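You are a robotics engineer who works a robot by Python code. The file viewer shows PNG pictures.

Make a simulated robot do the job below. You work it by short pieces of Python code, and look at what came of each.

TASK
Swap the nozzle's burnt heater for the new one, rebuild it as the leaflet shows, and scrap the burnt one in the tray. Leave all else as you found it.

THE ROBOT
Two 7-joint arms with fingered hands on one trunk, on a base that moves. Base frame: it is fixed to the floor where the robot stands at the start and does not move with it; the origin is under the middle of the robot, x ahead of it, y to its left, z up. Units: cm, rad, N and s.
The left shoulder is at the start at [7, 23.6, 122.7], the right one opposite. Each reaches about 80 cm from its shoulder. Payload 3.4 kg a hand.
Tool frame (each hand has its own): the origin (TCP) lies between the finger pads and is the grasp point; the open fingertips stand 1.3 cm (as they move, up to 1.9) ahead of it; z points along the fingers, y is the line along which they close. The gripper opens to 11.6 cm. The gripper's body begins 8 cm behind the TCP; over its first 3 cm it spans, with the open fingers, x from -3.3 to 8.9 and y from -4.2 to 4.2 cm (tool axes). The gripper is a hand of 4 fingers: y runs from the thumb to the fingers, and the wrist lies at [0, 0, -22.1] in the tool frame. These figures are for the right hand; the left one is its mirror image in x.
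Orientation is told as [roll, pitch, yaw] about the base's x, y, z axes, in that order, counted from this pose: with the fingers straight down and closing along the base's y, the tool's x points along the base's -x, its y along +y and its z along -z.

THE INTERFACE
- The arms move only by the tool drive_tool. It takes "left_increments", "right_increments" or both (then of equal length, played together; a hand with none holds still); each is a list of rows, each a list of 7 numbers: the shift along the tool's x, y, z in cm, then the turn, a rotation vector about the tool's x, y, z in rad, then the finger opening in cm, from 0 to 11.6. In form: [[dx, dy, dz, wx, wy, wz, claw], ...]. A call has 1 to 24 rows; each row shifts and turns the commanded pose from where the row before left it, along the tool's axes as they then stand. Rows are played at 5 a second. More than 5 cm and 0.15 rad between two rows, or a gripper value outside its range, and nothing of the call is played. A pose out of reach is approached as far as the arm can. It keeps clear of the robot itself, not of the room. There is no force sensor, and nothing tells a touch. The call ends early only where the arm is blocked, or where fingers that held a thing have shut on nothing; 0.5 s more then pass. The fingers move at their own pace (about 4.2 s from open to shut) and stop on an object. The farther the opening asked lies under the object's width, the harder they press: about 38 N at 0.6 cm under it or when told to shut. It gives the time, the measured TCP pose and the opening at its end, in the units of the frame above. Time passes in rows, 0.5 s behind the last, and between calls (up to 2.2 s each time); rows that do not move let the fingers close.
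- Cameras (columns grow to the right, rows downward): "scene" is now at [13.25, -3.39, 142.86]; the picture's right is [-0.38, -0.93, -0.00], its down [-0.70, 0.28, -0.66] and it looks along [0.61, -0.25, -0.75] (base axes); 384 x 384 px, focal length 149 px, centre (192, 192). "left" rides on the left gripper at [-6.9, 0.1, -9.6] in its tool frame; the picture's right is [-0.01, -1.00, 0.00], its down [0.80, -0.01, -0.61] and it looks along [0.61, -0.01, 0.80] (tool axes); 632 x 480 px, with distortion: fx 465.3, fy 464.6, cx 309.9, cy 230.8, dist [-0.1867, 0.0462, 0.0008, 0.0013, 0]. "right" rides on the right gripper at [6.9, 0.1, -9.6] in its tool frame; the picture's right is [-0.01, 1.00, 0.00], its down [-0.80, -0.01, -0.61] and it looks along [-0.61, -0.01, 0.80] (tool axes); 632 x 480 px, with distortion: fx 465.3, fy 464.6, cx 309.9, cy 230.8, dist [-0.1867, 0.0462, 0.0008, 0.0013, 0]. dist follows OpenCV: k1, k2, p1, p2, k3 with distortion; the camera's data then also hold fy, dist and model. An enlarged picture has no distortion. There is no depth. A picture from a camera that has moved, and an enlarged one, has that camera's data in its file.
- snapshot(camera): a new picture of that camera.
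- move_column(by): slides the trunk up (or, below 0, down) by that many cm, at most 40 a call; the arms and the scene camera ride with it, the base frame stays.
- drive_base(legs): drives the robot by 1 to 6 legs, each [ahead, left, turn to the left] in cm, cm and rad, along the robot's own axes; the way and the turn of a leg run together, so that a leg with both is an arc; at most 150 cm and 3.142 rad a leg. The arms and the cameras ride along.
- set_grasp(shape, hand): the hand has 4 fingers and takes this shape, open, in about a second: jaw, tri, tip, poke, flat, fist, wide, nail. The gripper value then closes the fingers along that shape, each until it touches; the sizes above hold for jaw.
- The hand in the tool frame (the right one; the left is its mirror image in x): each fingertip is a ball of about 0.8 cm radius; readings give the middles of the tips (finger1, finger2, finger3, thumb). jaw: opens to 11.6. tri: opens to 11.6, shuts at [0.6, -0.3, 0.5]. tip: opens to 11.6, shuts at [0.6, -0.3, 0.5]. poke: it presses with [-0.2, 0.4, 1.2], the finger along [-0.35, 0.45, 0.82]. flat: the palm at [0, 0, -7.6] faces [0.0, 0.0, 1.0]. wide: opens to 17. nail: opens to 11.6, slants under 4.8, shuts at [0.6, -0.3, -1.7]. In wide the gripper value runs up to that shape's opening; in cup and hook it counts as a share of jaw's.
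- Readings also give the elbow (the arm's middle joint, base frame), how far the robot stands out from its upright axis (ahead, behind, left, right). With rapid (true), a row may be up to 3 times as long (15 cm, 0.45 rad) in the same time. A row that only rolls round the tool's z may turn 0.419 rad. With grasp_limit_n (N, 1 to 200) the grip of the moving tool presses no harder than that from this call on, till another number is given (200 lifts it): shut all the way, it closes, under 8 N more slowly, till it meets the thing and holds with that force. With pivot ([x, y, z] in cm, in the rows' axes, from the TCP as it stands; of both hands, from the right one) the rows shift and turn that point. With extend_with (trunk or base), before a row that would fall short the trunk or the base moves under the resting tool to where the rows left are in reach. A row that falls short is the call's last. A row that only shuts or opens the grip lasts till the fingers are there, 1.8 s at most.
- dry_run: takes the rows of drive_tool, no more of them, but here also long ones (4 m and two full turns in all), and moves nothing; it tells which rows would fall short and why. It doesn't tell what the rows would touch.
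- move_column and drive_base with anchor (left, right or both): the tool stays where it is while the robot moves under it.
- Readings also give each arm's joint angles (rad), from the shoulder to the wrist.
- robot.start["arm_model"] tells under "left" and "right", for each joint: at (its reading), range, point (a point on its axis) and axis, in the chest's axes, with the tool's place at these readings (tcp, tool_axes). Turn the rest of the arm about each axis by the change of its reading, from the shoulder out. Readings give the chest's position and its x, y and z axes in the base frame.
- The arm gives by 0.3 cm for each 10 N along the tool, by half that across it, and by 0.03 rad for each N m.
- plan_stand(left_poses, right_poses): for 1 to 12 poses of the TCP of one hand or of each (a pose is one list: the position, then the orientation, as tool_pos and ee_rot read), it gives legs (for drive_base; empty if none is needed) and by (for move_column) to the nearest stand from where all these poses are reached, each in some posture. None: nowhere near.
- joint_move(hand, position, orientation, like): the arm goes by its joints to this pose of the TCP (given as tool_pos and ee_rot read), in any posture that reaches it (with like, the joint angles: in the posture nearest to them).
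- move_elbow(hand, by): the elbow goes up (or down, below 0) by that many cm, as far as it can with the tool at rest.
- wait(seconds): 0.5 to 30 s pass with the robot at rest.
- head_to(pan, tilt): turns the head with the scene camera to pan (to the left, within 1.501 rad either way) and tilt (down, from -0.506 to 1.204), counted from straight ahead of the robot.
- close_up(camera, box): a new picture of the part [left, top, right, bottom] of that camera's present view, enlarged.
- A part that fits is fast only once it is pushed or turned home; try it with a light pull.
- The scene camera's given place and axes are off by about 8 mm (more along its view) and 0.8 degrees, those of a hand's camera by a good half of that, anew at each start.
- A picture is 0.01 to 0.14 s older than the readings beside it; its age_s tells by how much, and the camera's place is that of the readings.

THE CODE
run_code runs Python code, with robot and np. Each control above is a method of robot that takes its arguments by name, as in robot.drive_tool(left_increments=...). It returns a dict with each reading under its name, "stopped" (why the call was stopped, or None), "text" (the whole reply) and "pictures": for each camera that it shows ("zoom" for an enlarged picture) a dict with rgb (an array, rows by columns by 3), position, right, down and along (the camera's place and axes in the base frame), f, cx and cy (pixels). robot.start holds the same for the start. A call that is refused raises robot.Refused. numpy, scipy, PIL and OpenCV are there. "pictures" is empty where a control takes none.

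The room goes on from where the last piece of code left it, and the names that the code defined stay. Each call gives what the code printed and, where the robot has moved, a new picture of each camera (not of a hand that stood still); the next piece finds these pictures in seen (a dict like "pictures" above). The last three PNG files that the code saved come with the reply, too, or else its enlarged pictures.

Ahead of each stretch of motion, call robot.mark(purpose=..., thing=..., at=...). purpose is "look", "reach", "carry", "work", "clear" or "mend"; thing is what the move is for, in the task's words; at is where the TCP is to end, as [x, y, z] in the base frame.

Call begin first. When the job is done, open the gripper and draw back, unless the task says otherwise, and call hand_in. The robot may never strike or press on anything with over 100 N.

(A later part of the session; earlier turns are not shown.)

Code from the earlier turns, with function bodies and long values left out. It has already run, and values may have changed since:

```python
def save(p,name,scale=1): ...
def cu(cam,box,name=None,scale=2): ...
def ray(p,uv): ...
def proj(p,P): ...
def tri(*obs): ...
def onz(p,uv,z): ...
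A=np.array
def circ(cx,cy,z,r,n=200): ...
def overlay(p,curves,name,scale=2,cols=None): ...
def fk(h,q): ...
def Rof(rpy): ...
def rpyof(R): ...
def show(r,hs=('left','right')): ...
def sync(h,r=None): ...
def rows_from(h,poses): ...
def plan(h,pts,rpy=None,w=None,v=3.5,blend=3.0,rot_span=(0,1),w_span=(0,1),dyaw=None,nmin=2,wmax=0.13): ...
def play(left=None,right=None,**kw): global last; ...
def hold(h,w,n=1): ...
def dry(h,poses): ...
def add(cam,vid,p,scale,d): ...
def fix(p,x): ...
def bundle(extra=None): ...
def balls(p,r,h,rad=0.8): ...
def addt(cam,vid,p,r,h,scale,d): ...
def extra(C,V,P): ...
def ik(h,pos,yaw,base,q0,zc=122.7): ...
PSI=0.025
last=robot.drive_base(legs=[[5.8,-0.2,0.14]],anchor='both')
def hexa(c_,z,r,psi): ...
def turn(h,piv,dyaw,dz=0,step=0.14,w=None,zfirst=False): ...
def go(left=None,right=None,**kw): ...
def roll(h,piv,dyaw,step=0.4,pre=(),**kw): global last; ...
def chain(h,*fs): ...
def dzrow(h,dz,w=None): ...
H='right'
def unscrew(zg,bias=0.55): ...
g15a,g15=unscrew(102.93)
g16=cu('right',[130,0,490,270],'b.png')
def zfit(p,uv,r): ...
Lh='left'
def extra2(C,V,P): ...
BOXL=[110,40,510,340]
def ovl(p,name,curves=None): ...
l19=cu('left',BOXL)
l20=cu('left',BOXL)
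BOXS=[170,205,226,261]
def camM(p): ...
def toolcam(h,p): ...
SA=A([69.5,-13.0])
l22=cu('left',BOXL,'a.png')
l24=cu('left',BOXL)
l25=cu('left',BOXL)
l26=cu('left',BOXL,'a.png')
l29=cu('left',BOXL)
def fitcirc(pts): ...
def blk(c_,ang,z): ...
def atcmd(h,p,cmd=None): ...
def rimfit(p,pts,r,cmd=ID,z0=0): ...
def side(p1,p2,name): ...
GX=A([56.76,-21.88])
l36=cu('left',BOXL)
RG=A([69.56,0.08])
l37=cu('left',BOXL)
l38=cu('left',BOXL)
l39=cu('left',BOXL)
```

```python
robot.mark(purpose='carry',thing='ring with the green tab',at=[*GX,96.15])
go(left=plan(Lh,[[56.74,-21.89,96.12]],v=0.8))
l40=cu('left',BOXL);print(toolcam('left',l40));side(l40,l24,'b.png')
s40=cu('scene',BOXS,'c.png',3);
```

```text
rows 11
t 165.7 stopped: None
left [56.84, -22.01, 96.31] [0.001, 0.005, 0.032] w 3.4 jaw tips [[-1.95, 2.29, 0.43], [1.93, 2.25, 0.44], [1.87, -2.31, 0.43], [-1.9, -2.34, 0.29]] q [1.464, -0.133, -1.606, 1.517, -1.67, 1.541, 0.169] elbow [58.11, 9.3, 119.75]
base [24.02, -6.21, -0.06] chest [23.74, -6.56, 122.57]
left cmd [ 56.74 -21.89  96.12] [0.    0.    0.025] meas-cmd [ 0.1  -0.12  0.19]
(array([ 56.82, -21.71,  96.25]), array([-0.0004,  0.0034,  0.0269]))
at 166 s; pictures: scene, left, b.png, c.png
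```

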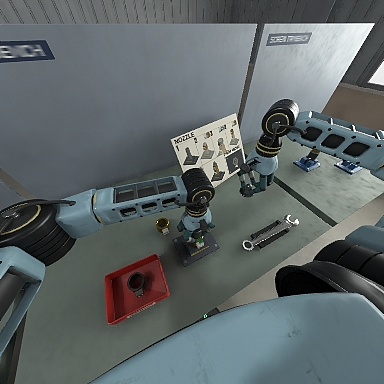

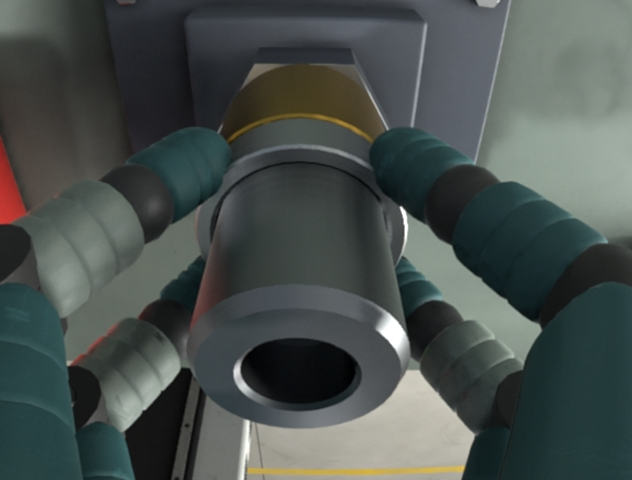

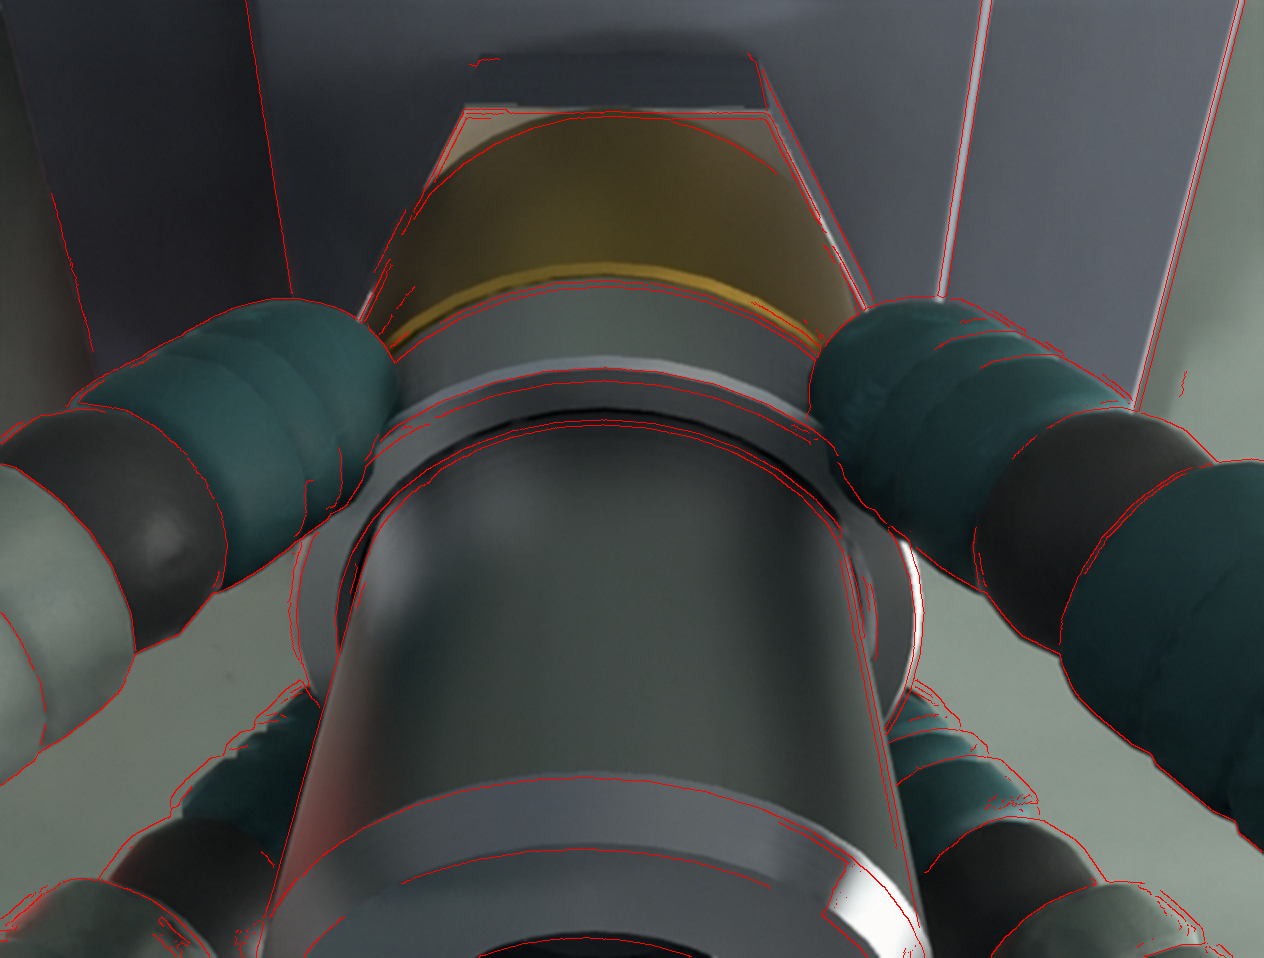

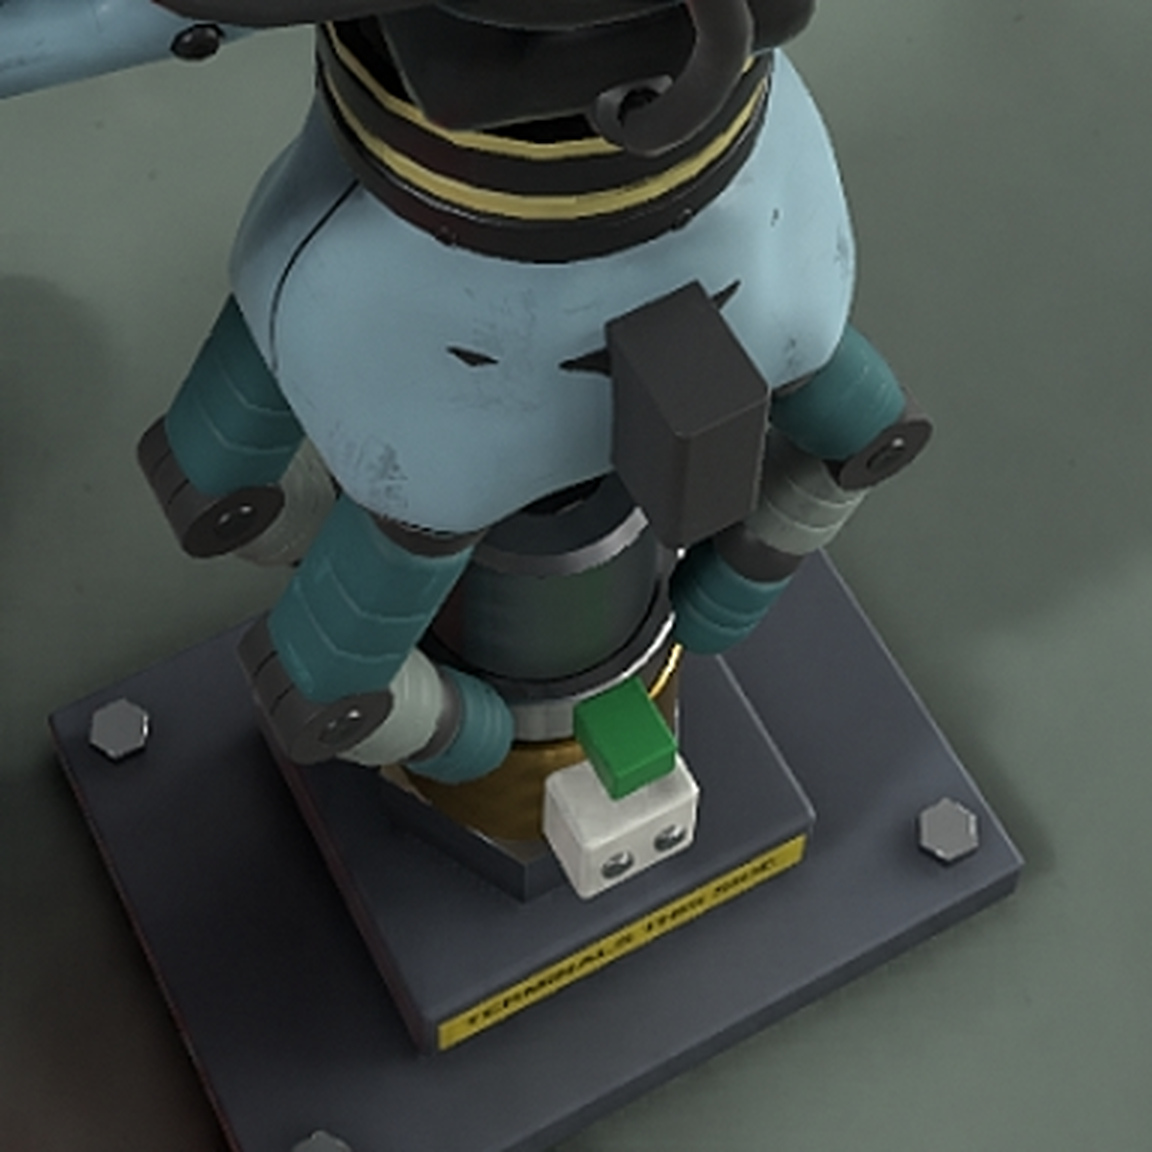

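```python
robot.mark(purpose='clear',thing='ring with the green tab',at=[*GX,96.15])
go(left=hold(Lh,5.7))
robot.mark(purpose='reach',thing='upper heater',at=[*SA,88.65])
go(left=plan(Lh,[[*GX,104.5],[*SA,104.5],[*SA,88.65]],v=3.0,blend=4))
l41=cu('left',BOXL);print(toolcam('left',l41));side(l41,l22,'a.png')
s41=cu('scene',BOXS,'c.png',3);
```

```text
rows 1
t 167.4 stopped: None
left [56.73, -21.85, 96.26] [0.001, 0.005, 0.032] w 5.73 jaw tips [[-1.92, 3.56, 0.49], [1.9, 3.7, 0.52], [1.87, -3.72, 0.39], [-1.92, -3.7, 0.46]] q [1.464, -0.133, -1.609, 1.517, -1.674, 1.539, 0.171] elbow [57.8, 8.85, 119.66]
base [24.02, -6.21, -0.06] chest [23.82, -6.57, 122.6]
left cmd [ 56.74 -21.89  96.12] [0.    0.    0.025] meas-cmd [-0.01  0.04  0.14]
rows 17
t 171.4 stopped: None
left [69.45, -12.95, 88.71] [0.001, 0.005, 0.032] w 5.72 jaw tips [[-1.92, 3.56, 0.49], [1.9, 3.7, 0.52], [1.87, -3.72, 0.39], [-1.92, -3.7, 0.46]] q [1.349, 0.106, -1.656, 1.325, -1.758, 1.412, -0.239] elbow [58.71, 15.37, 116.3]
base [24.02, -6.21, -0.06] chest [23.85, -6.53, 122.6]
left cmd [ 69.5  -13.    88.65] [0.    0.    0.025] meas-cmd [-0.05  0.05  0.06]
(array([ 69.45, -12.83,  88.75]), array([0.002 , 0.0031, 0.0273]))
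at 171 s; pictures: scene, left, a.png, c.png
```

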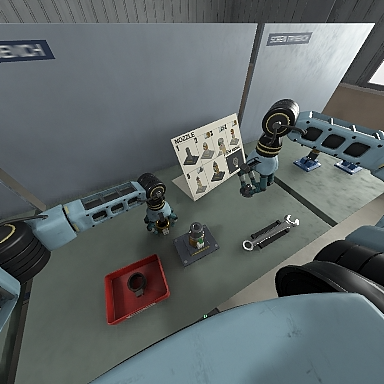

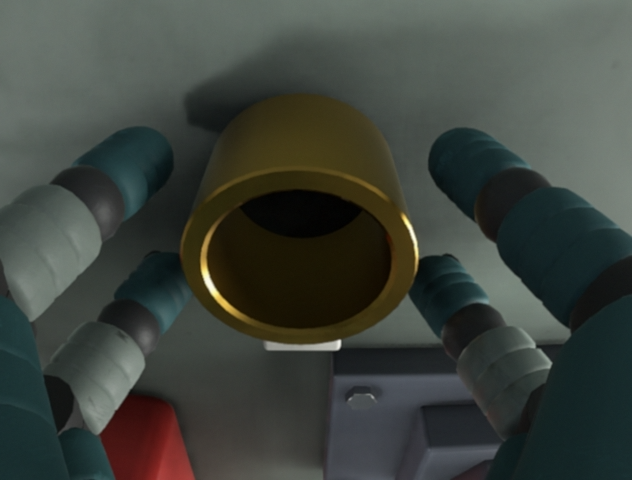

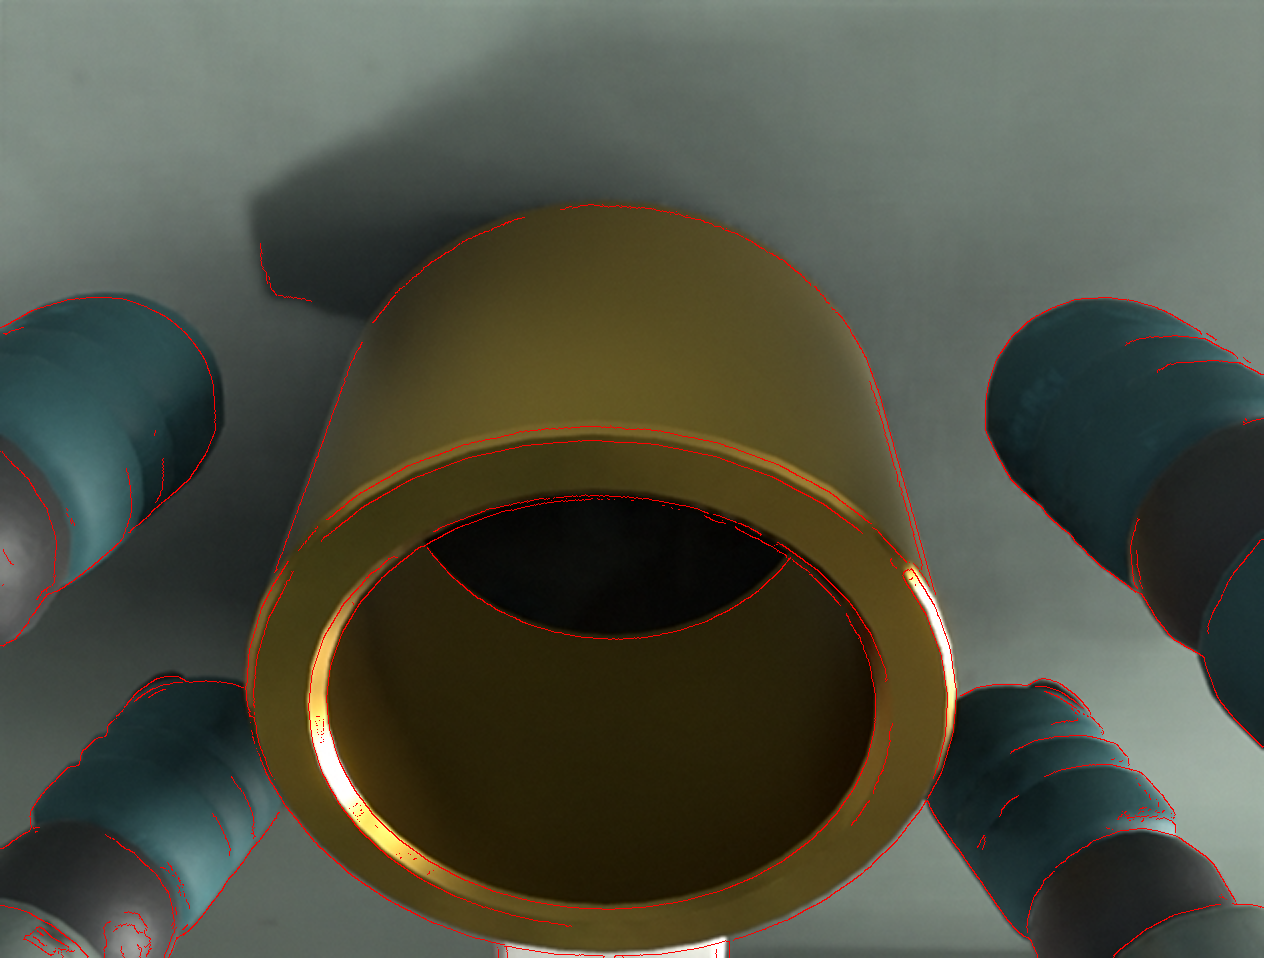

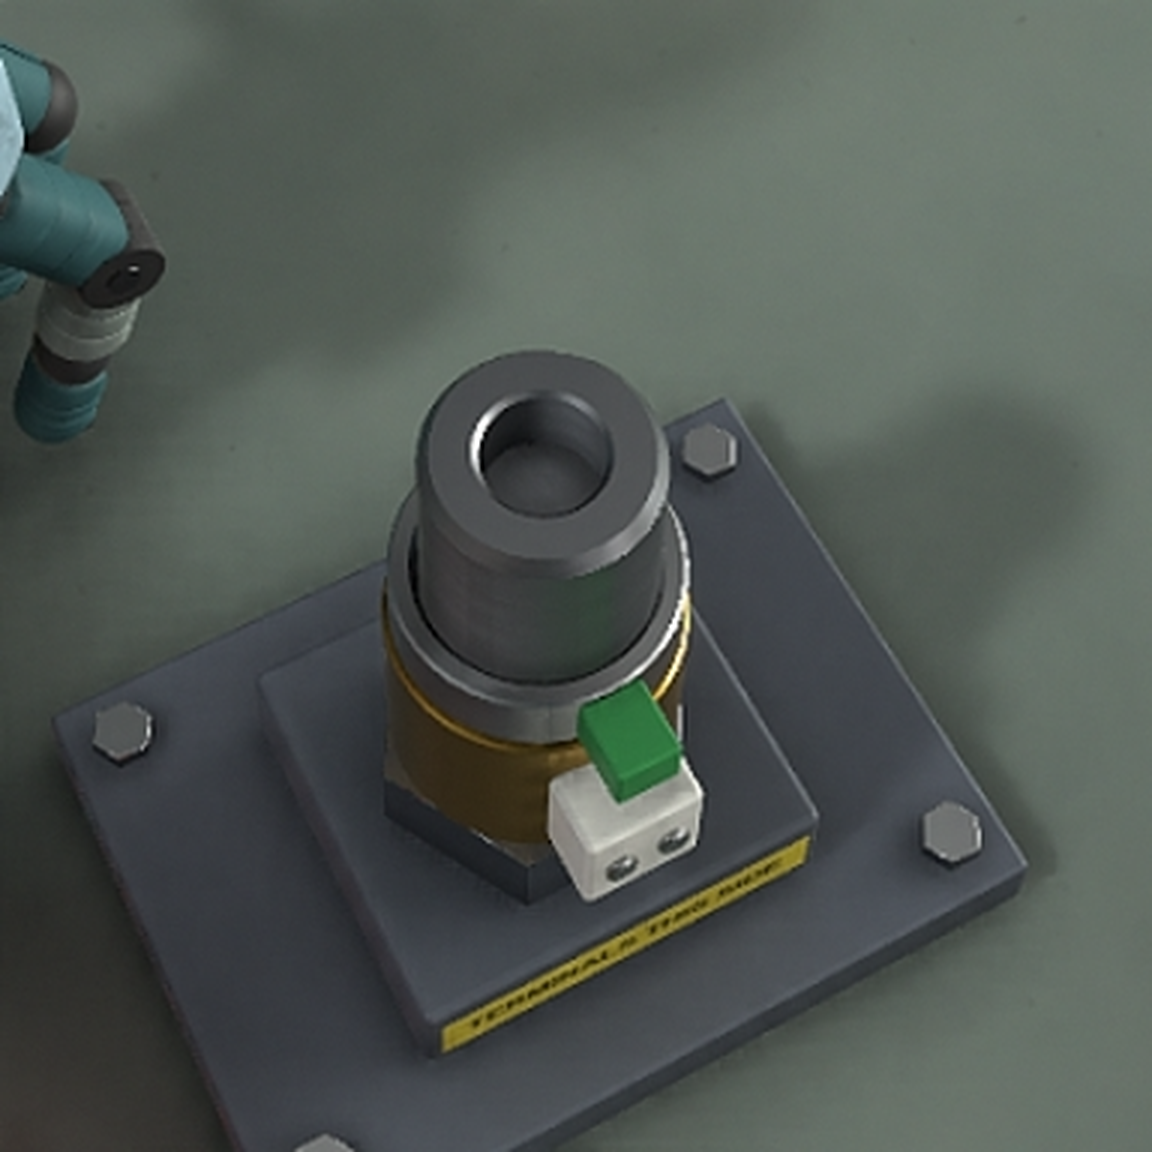

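```python
robot.mark(purpose='carry',thing='upper heater',at=[*GX,103.8])
go(left=hold(Lh,3.1,2),grasp_limit_n=20)
go(left=plan(Lh,[[*SA,105.2],[*GX,105.2],[*GX,103.8]],v=2.6,blend=6,nmin=17))
l42=cu('left',BOXL);print(toolcam('left',l42));side(l42,l20,'b.png')
s42=cu('scene',BOXS,'c.png',3);
```

```text
rows 2
t 172.9 stopped: None
left [69.46, -12.94, 88.67] [0.001, 0.005, 0.032] w 3.53 jaw tips [[-1.86, 2.44, 0.36], [1.87, 2.38, 0.45], [1.9, -2.38, 0.36], [-1.97, -2.3, 0.33]] q [1.349, 0.106, -1.658, 1.325, -1.758, 1.412, -0.239] elbow [58.71, 15.37, 116.3]
base [24.02, -6.21, -0.06] chest [23.87, -6.59, 122.5]
left cmd [ 69.5  -13.    88.65] [0.    0.    0.025] meas-cmd [-0.04  0.06  0.02]
rows 17
t 177.1 stopped: None
left [56.62, -21.85, 103.97] [0.0, 0.007, 0.031] w 3.49 jaw tips [[-1.79, 2.33, 0.41], [1.87, 2.38, 0.45], [1.9, -2.38, 0.36], [-1.93, -2.25, 0.33]] q [1.595, -0.138, -1.482, 1.52, -1.55, 1.655, 0.178] elbow [58.43, 8.68, 123.45]
base [24.02, -6.21, -0.06] chest [23.84, -6.65, 122.58]
left cmd [ 56.76 -21.88 103.8 ] [0.    0.    0.025] meas-cmd [-0.14  0.03  0.17]
(array([ 56.57, -21.9 , 103.77]), array([0.0006, 0.0051, 0.0283]))
at 177 s; pictures: scene, left, b.png, c.png
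```

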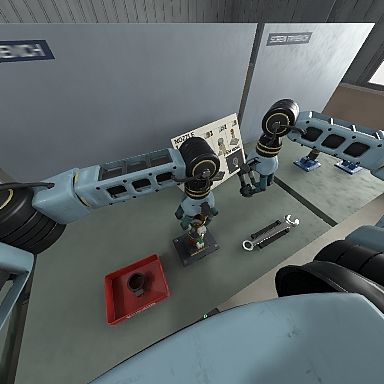

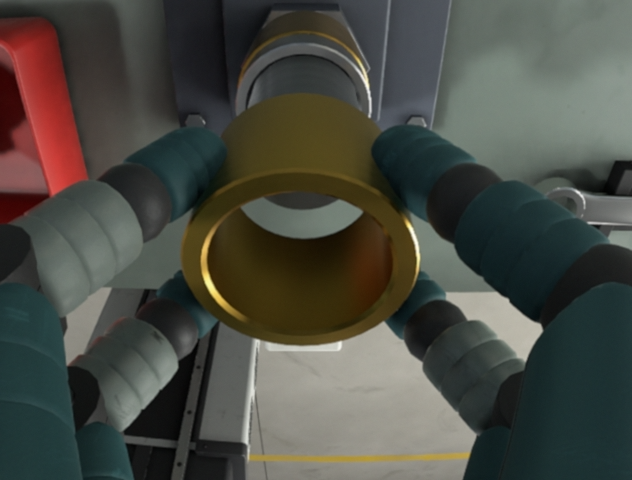

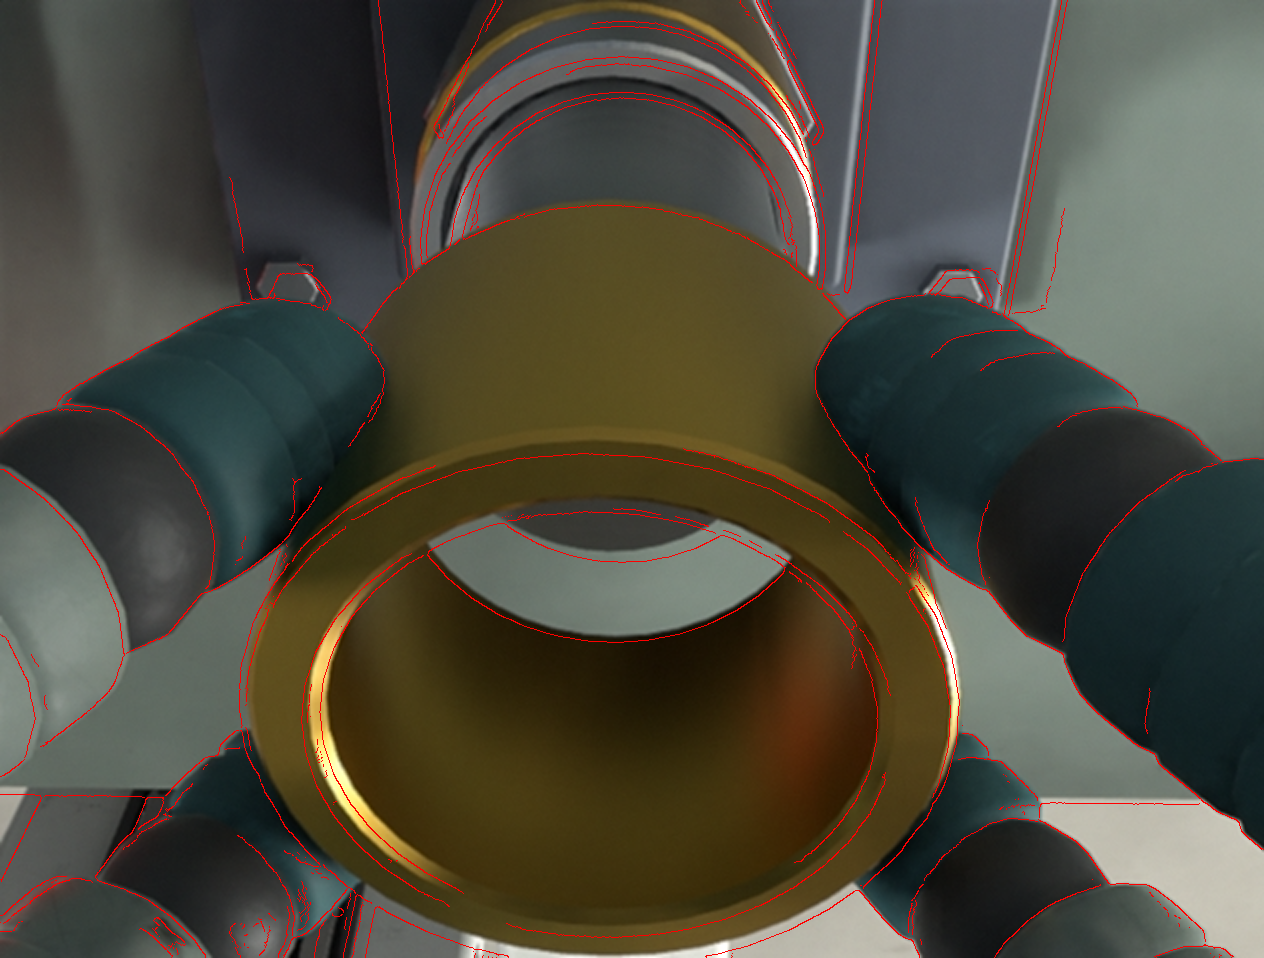

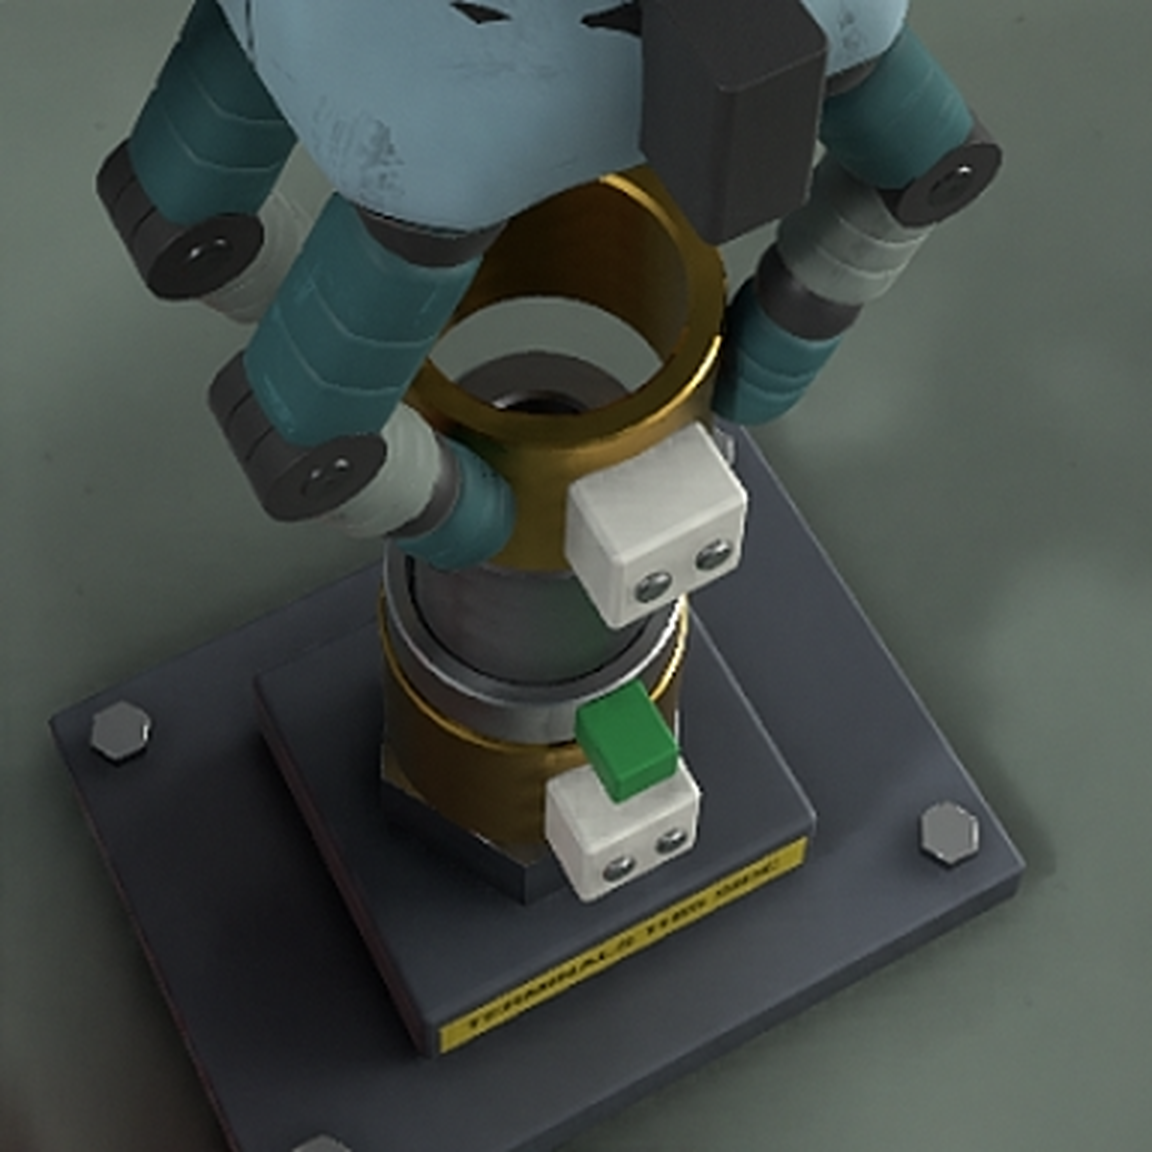

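```python
robot.mark(purpose='carry',thing='upper heater',at=[56.79,-21.86,98.95])
go(left=plan(Lh,[[56.79,-21.86,103.0],[56.79,-21.86,98.92]],v=0.8,blend=0.3))
l43=cu('left',BOXL);print(toolcam('left',l43));side(l43,l19,'b.png')
s43=cu('scene',BOXS,'c.png',3);
g43=cu('right',[130,0,490,270]);side(g43,g16,'a.png')
```

```text
rows 9
t 179.5 stopped: None
left [56.7, -21.94, 99.01] [0.0, 0.008, 0.032] w 3.51 jaw tips [[-1.79, 2.33, 0.41], [1.87, 2.38, 0.45], [1.9, -2.38, 0.36], [-1.98, -2.47, 0.44]] q [1.524, -0.133, -1.571, 1.524, -1.614, 1.573, 0.173] elbow [57.97, 9.05, 121.44]
base [24.02, -6.21, -0.06] chest [23.73, -6.63, 122.63]
left cmd [ 56.79 -21.86  98.92] [0.    0.    0.025] meas-cmd [-0.09 -0.08  0.09]
(array([ 56.81, -21.94,  98.91]), array([0.0009, 0.0052, 0.0278]))
at 180 s; pictures: scene, left, b.png, c.png, a.png
```

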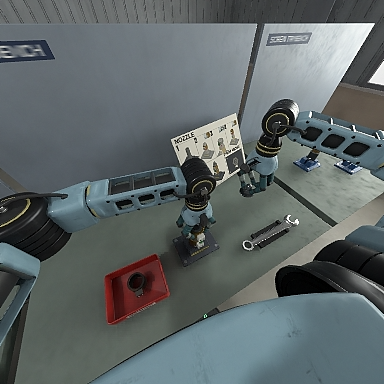

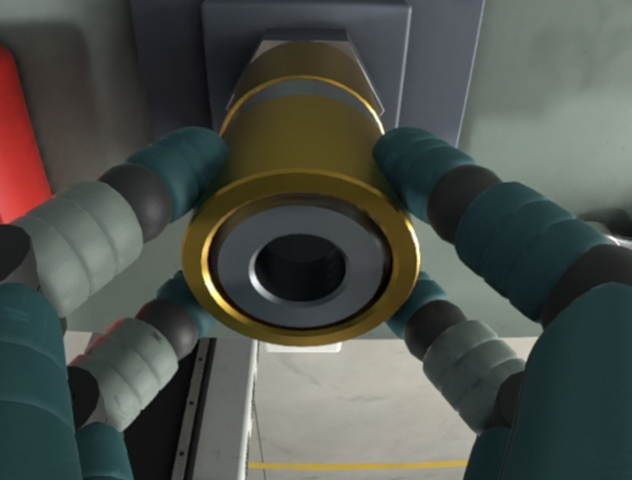

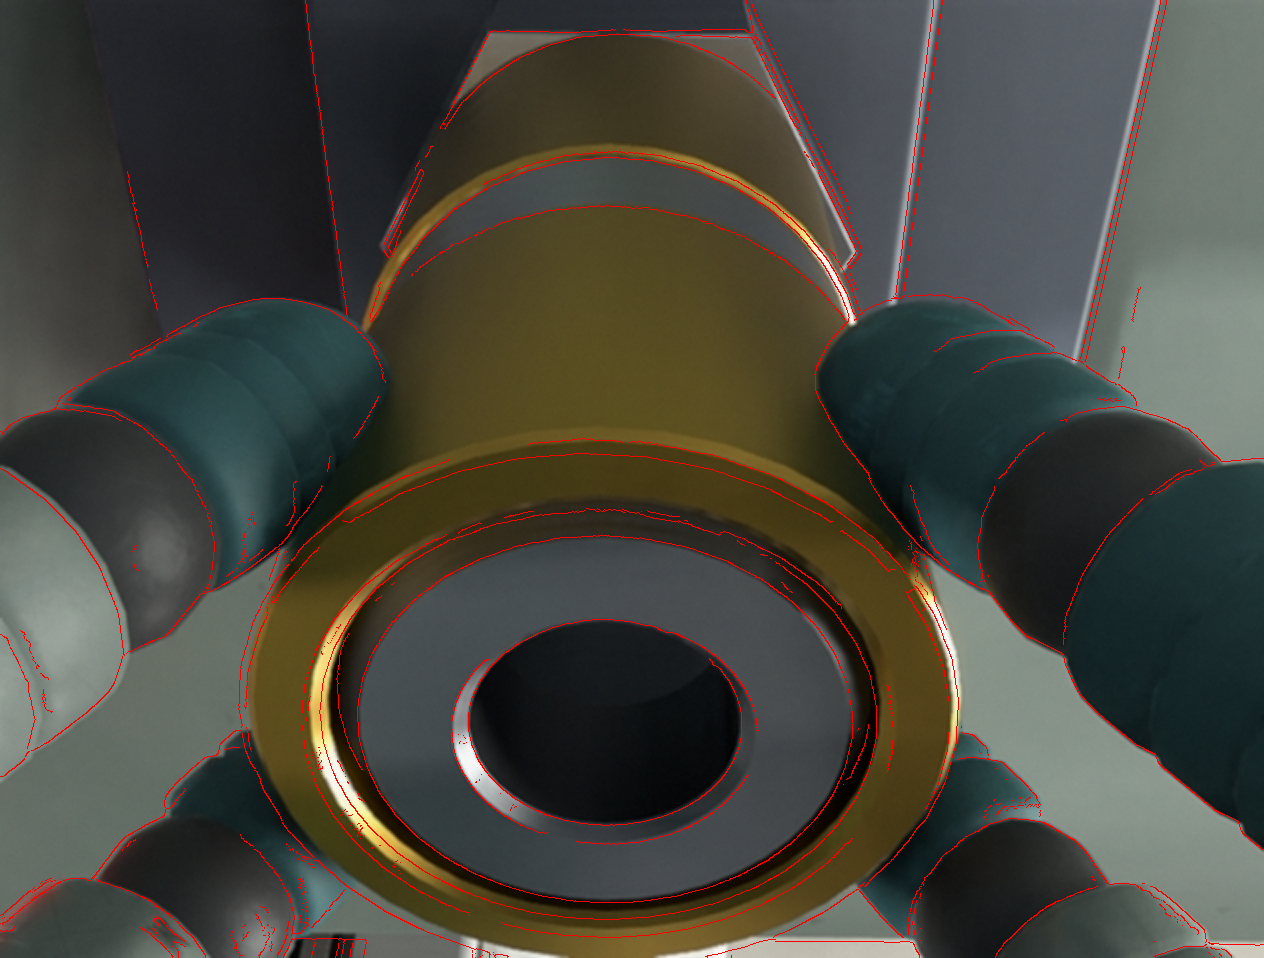

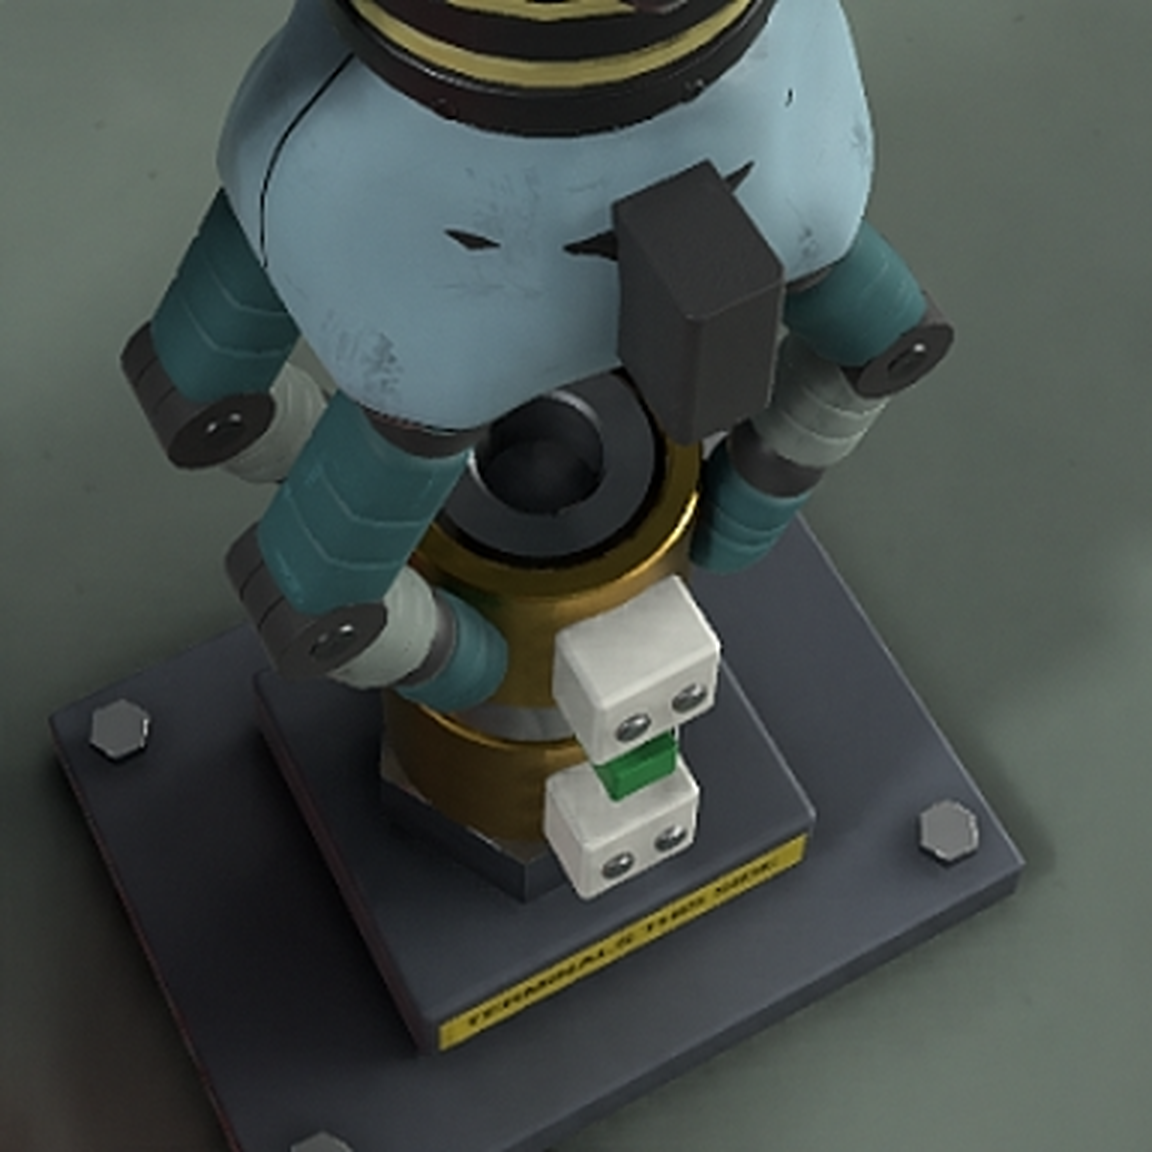

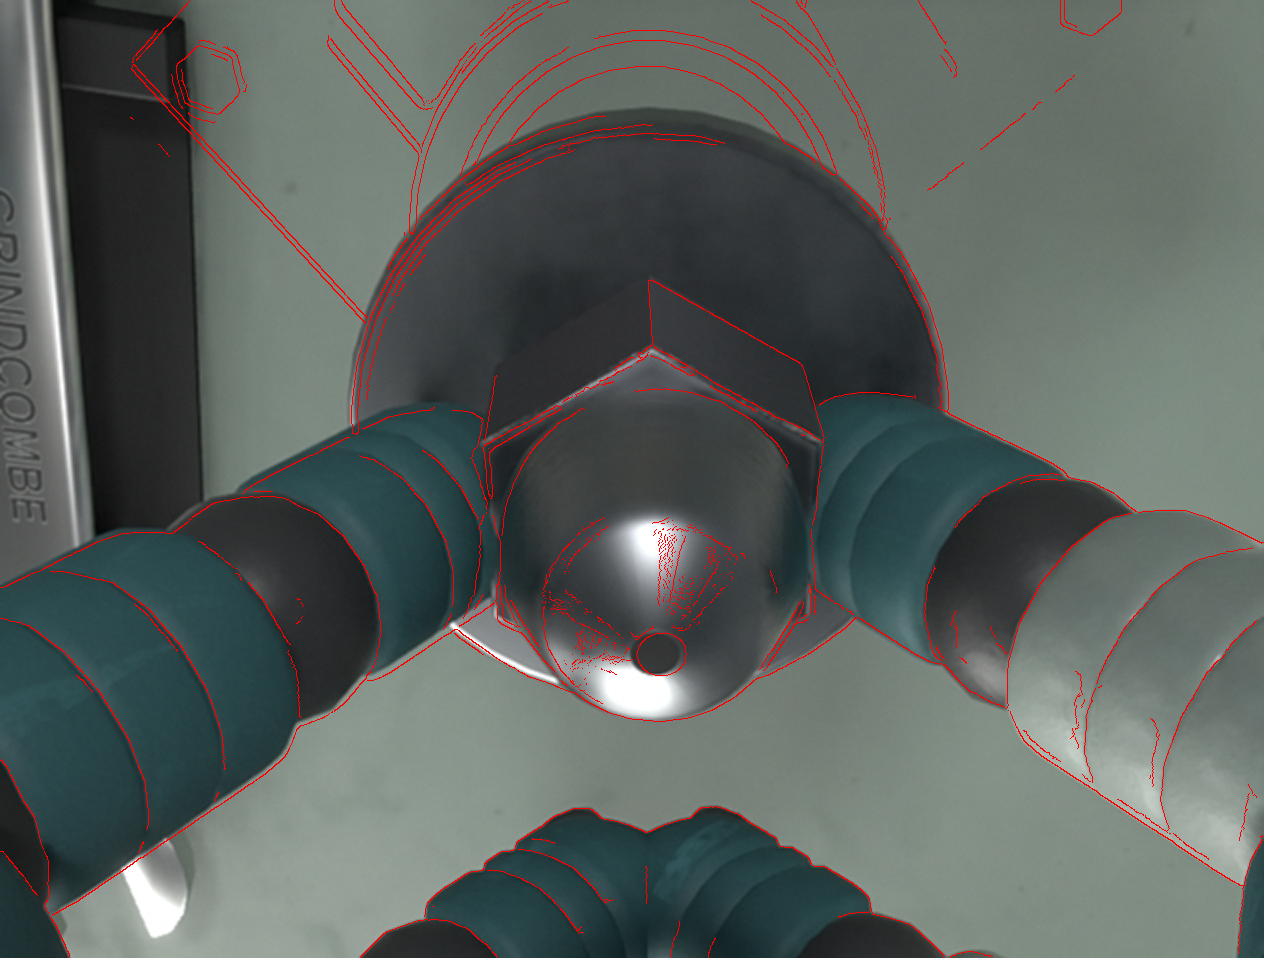

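```python
robot.mark(purpose='clear',thing='upper heater',at=[57,5,106])
go(left=hold(Lh,5.7))
pl=plan(Lh,[[56.79,-21.86,105.5],[57,5,106]],v=3.0,blend=3.2,nmin=16)
pr=hold(H,1.2,5)+plan(H,[[58.22,-23.03,107],[58.22,-23.03,105.2]],rpy=[0,0,-0.64],v=2.5,blend=2,rot_span=(0.0,0.9),nmin=15)
pl+=[pl[-1]]*(len(pr)-len(pl))
print([round(float(a[0][1]-b[0][1]),1) for a,b in zip(pl,pr)])
robot.mark(purpose='carry',thing='nozzle tip',at=[58.22,-23.03,105.2])
go(left=pl,right=pr)
g44=cu('right',[130,0,490,270]);side(g44,g16,'a.png');side(g44,g15,'b.png')
cu('scene',[175,205,225,255],'c.png',3);
```

```text
rows 1
t 181.2 stopped: None
left [56.92, -21.76, 99.03] [0.0, 0.004, 0.031] w 5.64 jaw tips [[-1.88, 3.67, 0.33], [1.92, 3.72, 0.4], [1.85, -3.71, 0.44], [-1.91, -3.59, 0.36]] q [1.524, -0.133, -1.571, 1.524, -1.614, 1.573, 0.173] elbow [58.17, 9.08, 121.29]
base [24.02, -6.21, -0.06] chest [23.78, -6.63, 122.63]
left cmd [ 56.79 -21.86  98.92] [0.    0.    0.025] meas-cmd [0.13 0.1  0.11]
[22.1, 22.1, 22.1, 22.6, 24.8, 27.2, 29.1, 30.5, 31.4, 32.1, 32.8, 33.6, 34.0, 33.7, 32.7, 31.1, 29.3, 28.3, 28.0, 28.0]
rows 20
t 186.7 stopped: None
left [56.91, 5.15, 106.21] [-0.001, 0.006, 0.03] w 5.64 jaw tips [[-1.88, 3.67, 0.33], [1.92, 3.72, 0.4], [1.85, -3.71, 0.44], [-1.91, -3.59, 0.36]] q [1.517, 0.869, -1.306, 2.335, -1.436, 1.756, -0.009] elbow [52.98, 34.88, 122.67]
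right [58.26, -22.96, 105.12] [-0.001, 0.003, -0.643] w 1.68 tri tips [[1.88, 1.66, 0.36], [-1.83, 0.41, 0.05], [-1.91, -0.45, 0.02], [1.84, -1.57, 0.39]] q [-0.892, 2.32, 1.042, 2.253, -1.216, 1.302, -2.868] elbow [45.03, -49.58, 134.3]
base [24.02, -6.21, -0.06] chest [23.86, -6.43, 122.69]
left cmd [ 57.   5. 106.] [0.    0.    0.025] meas-cmd [-0.09  0.15  0.21]
right cmd [ 58.22 -23.03 105.2 ] [ 0.    0.   -0.64] meas-cmd [ 0.04  0.07 -0.08]
at 187 s; pictures: scene, right, left, a.png, b.png, c.png
```

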